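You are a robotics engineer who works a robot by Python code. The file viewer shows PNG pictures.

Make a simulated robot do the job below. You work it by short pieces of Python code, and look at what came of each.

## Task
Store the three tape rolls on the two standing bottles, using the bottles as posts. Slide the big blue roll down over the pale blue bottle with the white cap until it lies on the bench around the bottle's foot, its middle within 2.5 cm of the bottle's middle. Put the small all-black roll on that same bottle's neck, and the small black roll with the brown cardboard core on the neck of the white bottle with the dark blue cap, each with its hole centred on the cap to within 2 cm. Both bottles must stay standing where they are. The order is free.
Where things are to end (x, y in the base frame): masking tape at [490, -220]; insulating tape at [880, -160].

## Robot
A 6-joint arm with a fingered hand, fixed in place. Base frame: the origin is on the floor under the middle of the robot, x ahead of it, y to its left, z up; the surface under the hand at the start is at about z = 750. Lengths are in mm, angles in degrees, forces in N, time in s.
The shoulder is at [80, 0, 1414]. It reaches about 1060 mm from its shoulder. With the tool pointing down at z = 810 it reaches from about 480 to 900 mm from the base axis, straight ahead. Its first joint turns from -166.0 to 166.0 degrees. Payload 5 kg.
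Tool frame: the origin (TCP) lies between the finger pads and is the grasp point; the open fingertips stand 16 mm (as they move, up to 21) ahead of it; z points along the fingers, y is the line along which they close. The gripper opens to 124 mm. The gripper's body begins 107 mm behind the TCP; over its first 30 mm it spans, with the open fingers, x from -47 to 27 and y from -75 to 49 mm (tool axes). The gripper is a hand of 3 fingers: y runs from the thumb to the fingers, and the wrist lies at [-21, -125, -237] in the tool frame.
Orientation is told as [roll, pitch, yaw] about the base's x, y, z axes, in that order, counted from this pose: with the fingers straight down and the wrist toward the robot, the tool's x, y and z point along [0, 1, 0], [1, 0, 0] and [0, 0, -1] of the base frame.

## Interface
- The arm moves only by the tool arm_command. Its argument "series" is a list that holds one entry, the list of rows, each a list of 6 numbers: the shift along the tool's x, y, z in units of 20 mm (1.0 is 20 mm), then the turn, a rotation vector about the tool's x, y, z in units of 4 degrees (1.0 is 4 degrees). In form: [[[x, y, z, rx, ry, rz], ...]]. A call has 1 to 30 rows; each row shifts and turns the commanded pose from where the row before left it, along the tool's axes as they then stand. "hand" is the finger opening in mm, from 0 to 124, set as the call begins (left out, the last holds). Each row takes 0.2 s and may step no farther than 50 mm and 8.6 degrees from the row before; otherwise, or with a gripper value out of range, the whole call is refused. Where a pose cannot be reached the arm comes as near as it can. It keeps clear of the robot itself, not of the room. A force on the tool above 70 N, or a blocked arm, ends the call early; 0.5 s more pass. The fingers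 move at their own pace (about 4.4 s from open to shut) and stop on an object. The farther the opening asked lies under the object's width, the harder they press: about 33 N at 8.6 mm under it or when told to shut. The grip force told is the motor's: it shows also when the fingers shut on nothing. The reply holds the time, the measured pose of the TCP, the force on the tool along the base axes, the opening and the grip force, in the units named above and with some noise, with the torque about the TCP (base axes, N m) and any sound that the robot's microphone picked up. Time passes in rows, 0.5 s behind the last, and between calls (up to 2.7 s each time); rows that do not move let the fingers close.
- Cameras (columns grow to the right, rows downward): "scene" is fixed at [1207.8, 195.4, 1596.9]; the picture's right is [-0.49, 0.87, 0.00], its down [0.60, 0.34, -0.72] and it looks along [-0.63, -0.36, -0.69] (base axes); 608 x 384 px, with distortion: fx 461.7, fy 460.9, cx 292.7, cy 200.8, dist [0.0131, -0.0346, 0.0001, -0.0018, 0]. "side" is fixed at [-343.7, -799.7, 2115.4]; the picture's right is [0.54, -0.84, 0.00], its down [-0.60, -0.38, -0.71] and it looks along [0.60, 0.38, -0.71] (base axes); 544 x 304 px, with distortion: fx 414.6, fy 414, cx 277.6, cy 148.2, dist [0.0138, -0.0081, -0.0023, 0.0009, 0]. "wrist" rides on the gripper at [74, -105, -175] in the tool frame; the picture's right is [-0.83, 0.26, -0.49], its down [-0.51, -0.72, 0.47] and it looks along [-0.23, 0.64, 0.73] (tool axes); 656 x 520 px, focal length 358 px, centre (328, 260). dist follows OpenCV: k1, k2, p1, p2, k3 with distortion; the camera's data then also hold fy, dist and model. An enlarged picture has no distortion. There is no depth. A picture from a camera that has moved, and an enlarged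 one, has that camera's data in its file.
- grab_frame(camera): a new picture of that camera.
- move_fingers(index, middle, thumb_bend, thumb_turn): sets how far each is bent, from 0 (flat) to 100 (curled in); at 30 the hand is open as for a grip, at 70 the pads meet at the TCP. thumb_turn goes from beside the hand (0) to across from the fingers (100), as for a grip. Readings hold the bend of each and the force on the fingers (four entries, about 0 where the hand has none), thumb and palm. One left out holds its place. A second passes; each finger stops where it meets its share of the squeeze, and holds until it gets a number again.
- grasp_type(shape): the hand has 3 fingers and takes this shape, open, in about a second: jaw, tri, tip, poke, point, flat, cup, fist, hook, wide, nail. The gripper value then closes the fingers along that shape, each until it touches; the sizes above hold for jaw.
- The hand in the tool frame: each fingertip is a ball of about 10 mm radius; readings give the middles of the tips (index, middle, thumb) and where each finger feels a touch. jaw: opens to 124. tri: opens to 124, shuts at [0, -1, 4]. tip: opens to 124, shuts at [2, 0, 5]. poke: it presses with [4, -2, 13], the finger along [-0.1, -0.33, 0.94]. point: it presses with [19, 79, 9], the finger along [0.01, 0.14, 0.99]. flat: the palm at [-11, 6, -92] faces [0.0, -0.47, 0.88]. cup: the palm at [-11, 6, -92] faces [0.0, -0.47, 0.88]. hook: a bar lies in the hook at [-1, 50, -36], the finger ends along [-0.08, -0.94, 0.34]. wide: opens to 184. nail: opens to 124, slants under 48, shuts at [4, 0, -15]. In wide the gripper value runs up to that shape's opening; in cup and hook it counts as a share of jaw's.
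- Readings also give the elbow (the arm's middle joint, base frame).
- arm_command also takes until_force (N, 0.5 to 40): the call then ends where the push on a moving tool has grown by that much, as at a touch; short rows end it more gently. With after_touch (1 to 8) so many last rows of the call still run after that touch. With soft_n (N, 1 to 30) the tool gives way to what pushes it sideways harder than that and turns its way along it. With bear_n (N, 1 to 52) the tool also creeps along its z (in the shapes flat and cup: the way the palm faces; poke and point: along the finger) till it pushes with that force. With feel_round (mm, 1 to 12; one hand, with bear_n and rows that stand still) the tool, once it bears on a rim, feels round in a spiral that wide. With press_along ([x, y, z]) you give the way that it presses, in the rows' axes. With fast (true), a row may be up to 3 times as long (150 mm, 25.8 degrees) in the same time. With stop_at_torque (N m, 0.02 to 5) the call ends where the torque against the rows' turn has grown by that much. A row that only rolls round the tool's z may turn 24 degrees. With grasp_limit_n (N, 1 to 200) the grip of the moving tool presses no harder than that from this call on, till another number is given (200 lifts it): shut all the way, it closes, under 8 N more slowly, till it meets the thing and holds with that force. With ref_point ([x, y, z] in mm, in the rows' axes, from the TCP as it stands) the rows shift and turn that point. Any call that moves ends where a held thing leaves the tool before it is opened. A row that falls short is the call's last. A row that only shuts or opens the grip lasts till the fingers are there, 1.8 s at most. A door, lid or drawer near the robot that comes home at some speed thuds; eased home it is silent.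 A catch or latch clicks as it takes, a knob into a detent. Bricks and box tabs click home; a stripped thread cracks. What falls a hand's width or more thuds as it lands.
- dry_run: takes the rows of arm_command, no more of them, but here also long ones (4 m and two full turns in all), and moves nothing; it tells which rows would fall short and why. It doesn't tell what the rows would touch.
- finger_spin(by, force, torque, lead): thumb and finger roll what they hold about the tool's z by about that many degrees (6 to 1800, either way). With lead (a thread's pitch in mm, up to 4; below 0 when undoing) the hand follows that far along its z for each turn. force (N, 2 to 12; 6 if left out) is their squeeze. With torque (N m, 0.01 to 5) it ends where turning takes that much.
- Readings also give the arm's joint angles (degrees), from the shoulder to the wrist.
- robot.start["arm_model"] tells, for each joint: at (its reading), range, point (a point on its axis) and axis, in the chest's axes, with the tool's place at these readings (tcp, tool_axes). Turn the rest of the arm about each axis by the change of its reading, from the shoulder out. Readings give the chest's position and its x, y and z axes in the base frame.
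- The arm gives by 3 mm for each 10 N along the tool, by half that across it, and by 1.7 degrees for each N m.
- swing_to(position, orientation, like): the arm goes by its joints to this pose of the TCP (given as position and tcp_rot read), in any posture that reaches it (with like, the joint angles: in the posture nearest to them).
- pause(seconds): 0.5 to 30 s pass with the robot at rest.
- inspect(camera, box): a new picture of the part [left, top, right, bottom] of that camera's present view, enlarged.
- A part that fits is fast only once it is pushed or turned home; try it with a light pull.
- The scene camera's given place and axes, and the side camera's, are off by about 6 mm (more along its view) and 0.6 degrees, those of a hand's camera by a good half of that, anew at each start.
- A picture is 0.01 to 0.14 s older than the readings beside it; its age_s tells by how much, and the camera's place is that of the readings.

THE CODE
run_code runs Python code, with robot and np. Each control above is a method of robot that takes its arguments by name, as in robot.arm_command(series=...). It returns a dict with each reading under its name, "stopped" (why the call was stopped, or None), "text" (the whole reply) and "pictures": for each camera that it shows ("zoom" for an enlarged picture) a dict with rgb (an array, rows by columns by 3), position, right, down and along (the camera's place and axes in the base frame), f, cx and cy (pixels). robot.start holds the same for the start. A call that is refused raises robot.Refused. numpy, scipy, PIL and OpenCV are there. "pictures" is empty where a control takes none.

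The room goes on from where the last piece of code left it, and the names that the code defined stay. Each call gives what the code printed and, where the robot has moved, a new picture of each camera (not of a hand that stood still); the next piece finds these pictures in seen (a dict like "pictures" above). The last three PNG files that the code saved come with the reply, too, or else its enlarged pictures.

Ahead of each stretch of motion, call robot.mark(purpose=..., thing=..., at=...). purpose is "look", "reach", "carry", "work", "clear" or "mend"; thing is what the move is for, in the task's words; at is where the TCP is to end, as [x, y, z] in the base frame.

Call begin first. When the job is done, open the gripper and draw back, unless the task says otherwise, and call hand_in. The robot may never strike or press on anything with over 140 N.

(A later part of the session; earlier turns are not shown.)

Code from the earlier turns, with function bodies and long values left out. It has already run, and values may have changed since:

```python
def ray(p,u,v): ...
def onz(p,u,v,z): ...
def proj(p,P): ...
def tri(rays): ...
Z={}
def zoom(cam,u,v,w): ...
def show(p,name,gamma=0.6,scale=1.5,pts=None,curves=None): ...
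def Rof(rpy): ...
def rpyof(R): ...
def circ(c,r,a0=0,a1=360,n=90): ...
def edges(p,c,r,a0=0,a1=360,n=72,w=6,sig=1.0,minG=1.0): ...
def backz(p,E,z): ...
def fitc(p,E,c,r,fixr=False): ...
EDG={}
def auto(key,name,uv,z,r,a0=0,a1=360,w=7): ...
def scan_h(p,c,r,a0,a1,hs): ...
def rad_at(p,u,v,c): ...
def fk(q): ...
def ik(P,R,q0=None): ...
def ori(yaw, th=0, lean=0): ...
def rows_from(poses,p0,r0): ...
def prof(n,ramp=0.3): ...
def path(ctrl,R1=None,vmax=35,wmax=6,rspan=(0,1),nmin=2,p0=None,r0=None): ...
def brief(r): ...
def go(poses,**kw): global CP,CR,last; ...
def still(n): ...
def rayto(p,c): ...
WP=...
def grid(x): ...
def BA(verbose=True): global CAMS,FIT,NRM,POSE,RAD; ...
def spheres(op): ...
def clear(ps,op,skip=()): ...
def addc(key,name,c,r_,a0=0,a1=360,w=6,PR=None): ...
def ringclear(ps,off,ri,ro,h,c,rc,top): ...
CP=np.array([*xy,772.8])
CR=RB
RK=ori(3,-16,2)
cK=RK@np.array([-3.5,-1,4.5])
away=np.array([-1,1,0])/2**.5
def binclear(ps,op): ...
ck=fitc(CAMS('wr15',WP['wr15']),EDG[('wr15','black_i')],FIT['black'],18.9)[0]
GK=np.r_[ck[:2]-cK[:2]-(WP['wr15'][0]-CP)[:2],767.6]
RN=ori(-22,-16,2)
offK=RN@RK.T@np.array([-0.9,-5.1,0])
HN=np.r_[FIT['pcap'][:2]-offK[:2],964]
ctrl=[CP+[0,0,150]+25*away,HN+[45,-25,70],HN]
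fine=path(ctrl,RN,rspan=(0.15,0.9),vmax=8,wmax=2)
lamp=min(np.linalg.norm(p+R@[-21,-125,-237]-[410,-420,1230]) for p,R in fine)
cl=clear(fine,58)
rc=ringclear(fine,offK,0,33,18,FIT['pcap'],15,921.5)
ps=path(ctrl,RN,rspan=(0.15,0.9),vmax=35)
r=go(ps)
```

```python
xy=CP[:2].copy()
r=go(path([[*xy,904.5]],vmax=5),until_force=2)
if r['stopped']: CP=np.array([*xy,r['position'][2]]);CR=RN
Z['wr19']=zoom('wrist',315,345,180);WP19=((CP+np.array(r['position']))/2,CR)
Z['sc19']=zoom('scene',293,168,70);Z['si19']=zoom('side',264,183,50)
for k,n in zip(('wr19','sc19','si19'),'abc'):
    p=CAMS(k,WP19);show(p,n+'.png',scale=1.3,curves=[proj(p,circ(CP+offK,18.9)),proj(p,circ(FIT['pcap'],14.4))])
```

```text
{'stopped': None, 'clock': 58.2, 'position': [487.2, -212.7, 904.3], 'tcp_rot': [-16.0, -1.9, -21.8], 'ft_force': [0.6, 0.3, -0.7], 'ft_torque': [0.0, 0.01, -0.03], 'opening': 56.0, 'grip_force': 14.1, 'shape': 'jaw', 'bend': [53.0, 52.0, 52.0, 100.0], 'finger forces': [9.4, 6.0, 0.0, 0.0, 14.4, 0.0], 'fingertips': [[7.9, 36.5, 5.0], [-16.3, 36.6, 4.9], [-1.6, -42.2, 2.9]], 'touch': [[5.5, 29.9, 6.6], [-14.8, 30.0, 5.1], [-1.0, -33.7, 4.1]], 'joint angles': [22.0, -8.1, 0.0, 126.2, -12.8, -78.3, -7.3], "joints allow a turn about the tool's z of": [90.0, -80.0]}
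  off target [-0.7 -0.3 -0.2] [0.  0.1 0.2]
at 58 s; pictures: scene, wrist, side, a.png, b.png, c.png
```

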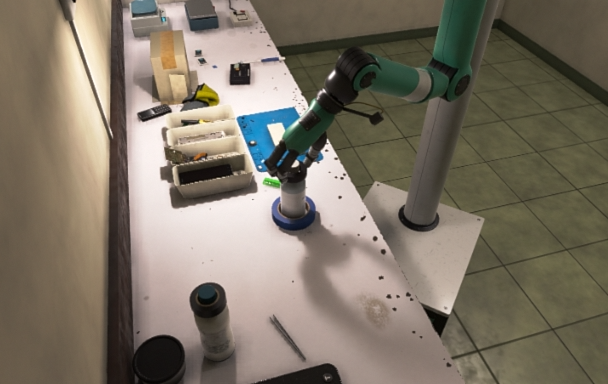

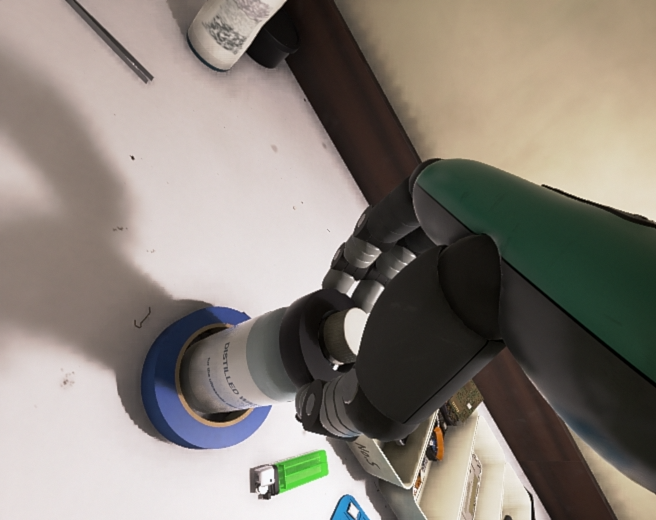

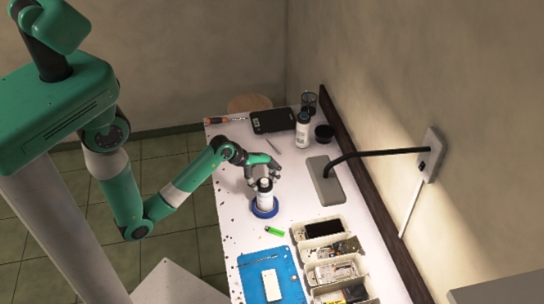

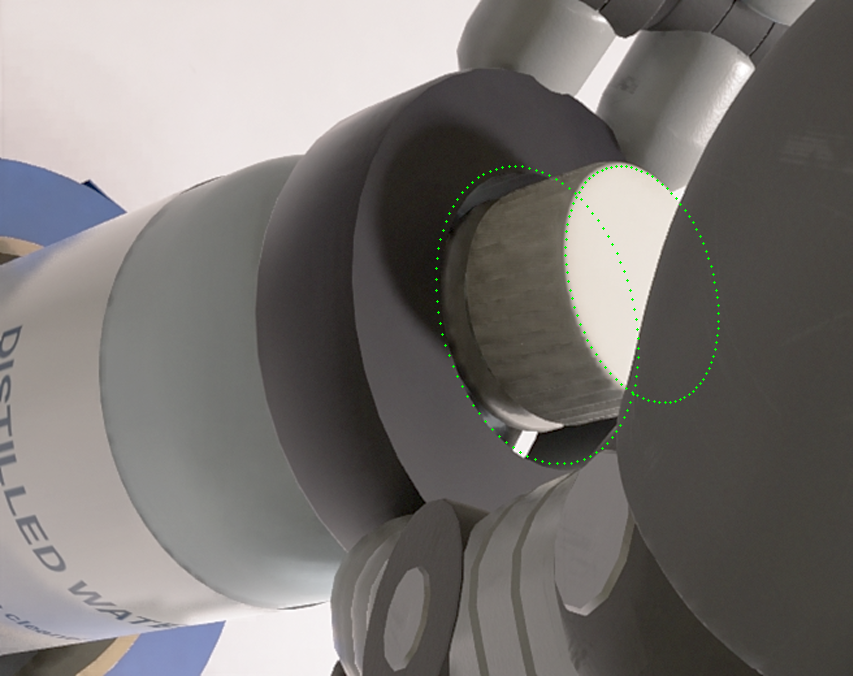

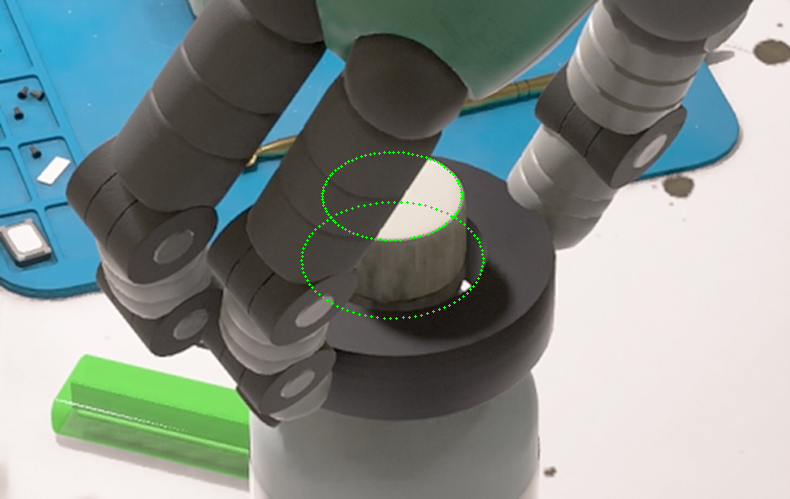

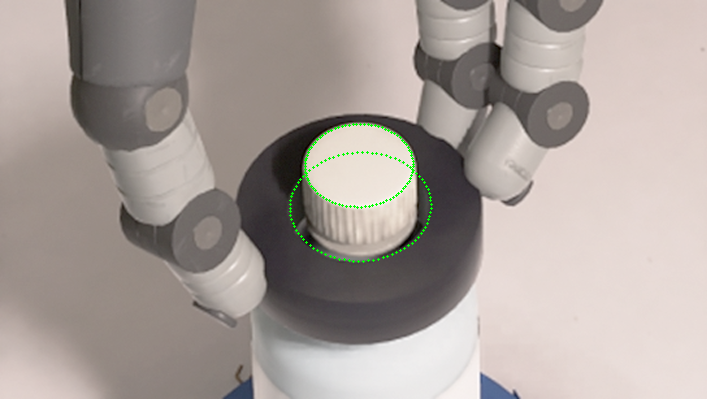

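```python
END=np.array([530,-130,1040.])
ctrl=[CP+[0,0,95],END];RE=ori(-15,-5,0)
fine=path(ctrl,RE,rspan=(0.35,1),vmax=6);print([clear([x],80)['pale'] for x in fine[::3]])
robot.mark(purpose='clear',thing='small all-black roll',at=[float(v) for v in END])
r=go(still(1),hand=80)
assert r['opening']>74 and max(r['finger forces'])<1
r=go(path(ctrl,RE,rspan=(0.35,1),vmax=28),hand=124)
Z['sc20']=zoom('scene',293,195,130);Z['sc20w']=zoom('scene',212,322,140);Z['si20']=zoom('side',283,165,210)
for k,n in zip(('sc20','sc20w','si20'),'abc'):
    p=CAMS(k);show(p,n+'.png',scale=1.3,curves=[proj(p,circ(FIT['wcap'],14.3,n=24)),proj(p,circ(FIT['pcap'],14.4,n=24))])
```

```text
[17.5, 19.9, 22.9, 25.5, 34.9, 47.9, 62.2, 76.8, 91.2, 105.3, 118.0, 127.5, 132.1]
{'stopped': None, 'clock': 59.6, 'position': [487.2, -212.7, 904.0], 'tcp_rot': [-16.0, -1.9, -21.8], 'ft_force': [-0.3, 0.0, 0.6], 'mean force': [0.19, -0.16, -0.11], 'ft_torque': [0.01, 0.04, 0.01], 'opening': 78.6, 'grip_force': 0.0, 'shape': 'jaw', 'bend': [44.0, 44.0, 45.0, 99.0], 'finger forces': [0.1, 0.0, 0.1, 0.0, 0.0, 0.0], 'fingertips': [[7.3, 48.7, 5.5], [-16.2, 49.4, 5.3], [0.1, -50.7, 4.3]], 'joint angles': [22.0, -8.1, 0.0, 126.1, -12.8, -78.2, -7.3], "joints allow a turn about the tool's z of": [90.0, -80.0]}
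  off target [-0.7 -0.3 -0.5] [0.  0.1 0.2]
{'stopped': None, 'clock': 61.7, 'position': [529.5, -129.8, 1039.9], 'tcp_rot': [-5.0, 0.0, -15.1], 'ft_force': [-0.1, -0.1, 0.5], 'ft_torque': [0.0, 0.04, 0.0], 'opening': 118.3, 'grip_force': 0.0, 'shape': 'jaw', 'bend': [30.0, 30.0, 33.0, 97.0], 'finger forces': [0.1, 0.0, 0.0, 0.0, 0.0, 0.0], 'fingertips': [[8.4, 70.2, 4.0], [-16.3, 71.7, 5.2], [0.5, -72.8, 2.6]], 'joint angles': [16.6, 7.2, 0.0, 136.2, -3.2, -106.1, -5.2], "joints allow a turn about the tool's z of": [50.0, -40.0]}
  off target [-0.5  0.2 -0.1] [ 0.  -0.  -0.1]
at 62 s; pictures: scene, wrist, side, a.png, b.png, c.png
```

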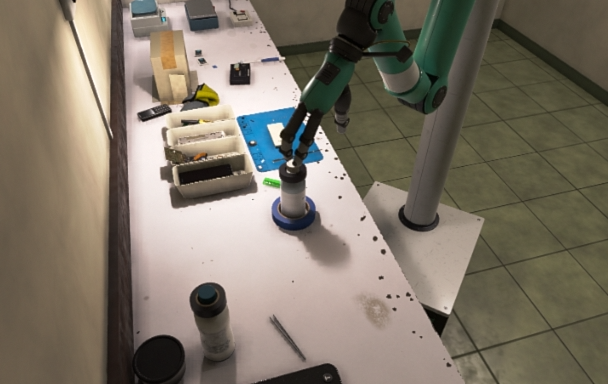

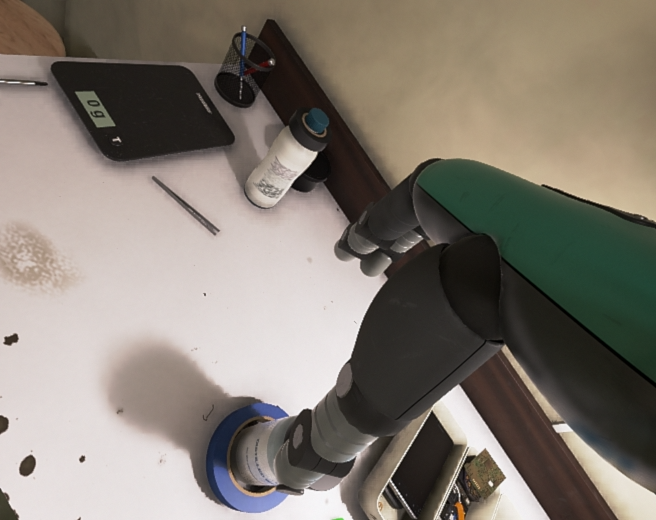

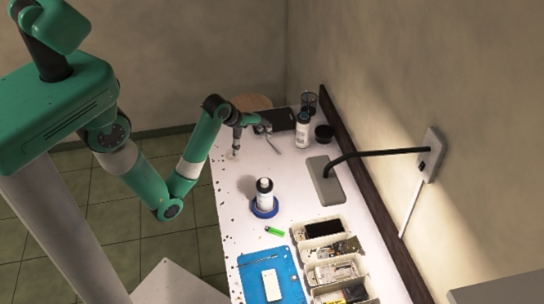

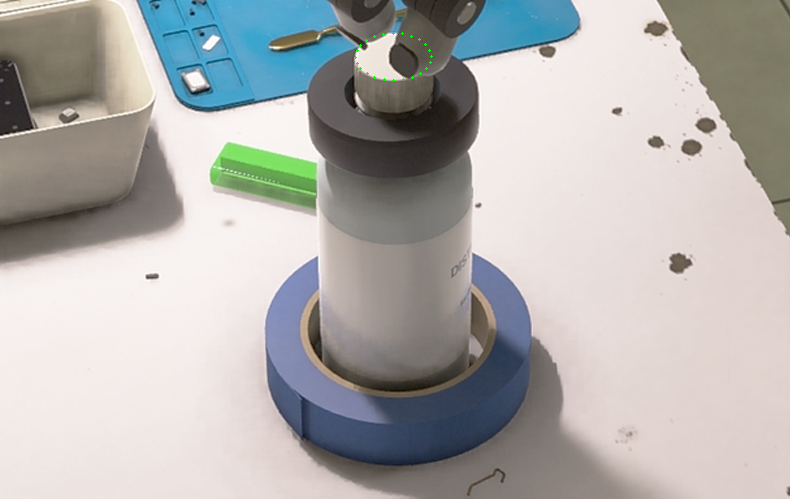

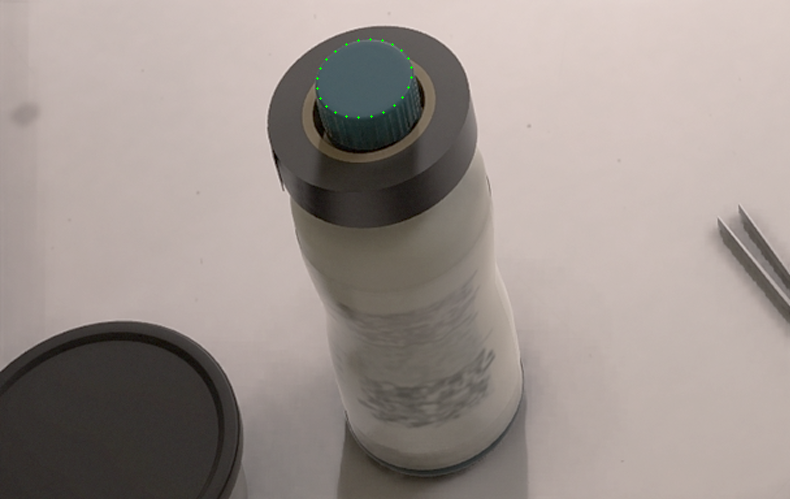

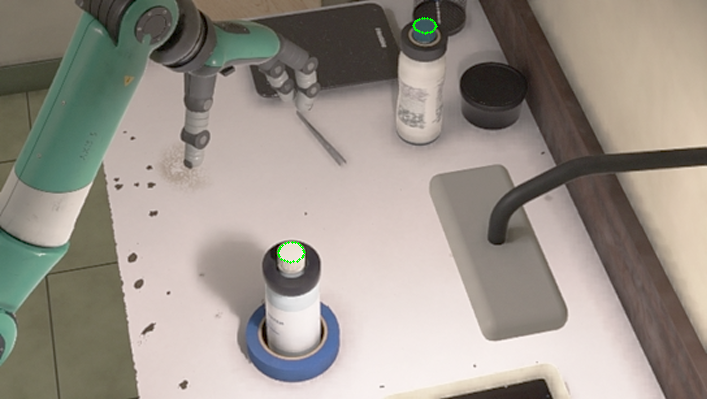

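```python
Z['si21']=zoom('side',264,196,70);Z['si21w']=zoom('side',304,119,50)
def fin(key,c,r_,a0,a1):
    p=CAMS(key);c0=np.array(c,float);c=c0.copy()
    for ww in(5,3): c,_,res=fitc(p,edges(p,c,r_,a0,a1,w=ww),c,r_,fixr=True)
    return c[:2],round(float(np.hypot(*(c-c0)[:2])),1)
pc,wc=FIT['pcap'],FIT['wcap']
print('blue',fin('sc20',[*pc[:2],775],41.05,-60,120),fin('si21',[*pc[:2],775],41.05,125,305))
print('black',fin('si21',[*pc[:2],904.5],33,-45,115))
print('core',fin('sc20w',[*wc[:2],926],20.4,-50,140))
print('caps',fin('si21',pc,14.5,0,360),fin('sc20w',wc,14.3,0,360))
```

```text
blue (array([ 483.2, -216.3]), 1.7) (array([ 484.2, -215.7]), 1.2)
black (array([ 483.7, -217.3]), 1.4)
core (array([ 880.8, -163.6]), 1.5)
caps (array([ 485.1, -216.3]), 0.4) (array([ 881.1, -162.3]), 0.2)
at 62 s; pictures: 144_zoom.png, 145_zoom.png
```

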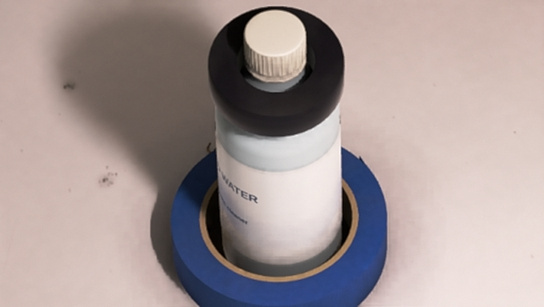

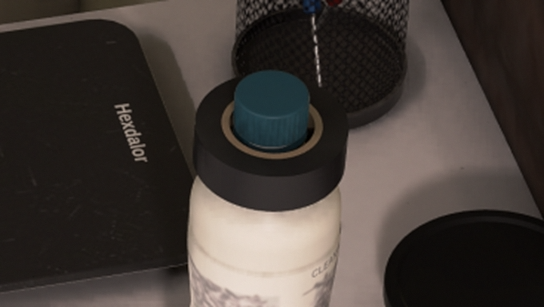

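Request:
hand_in()

```text
Handed in.
```

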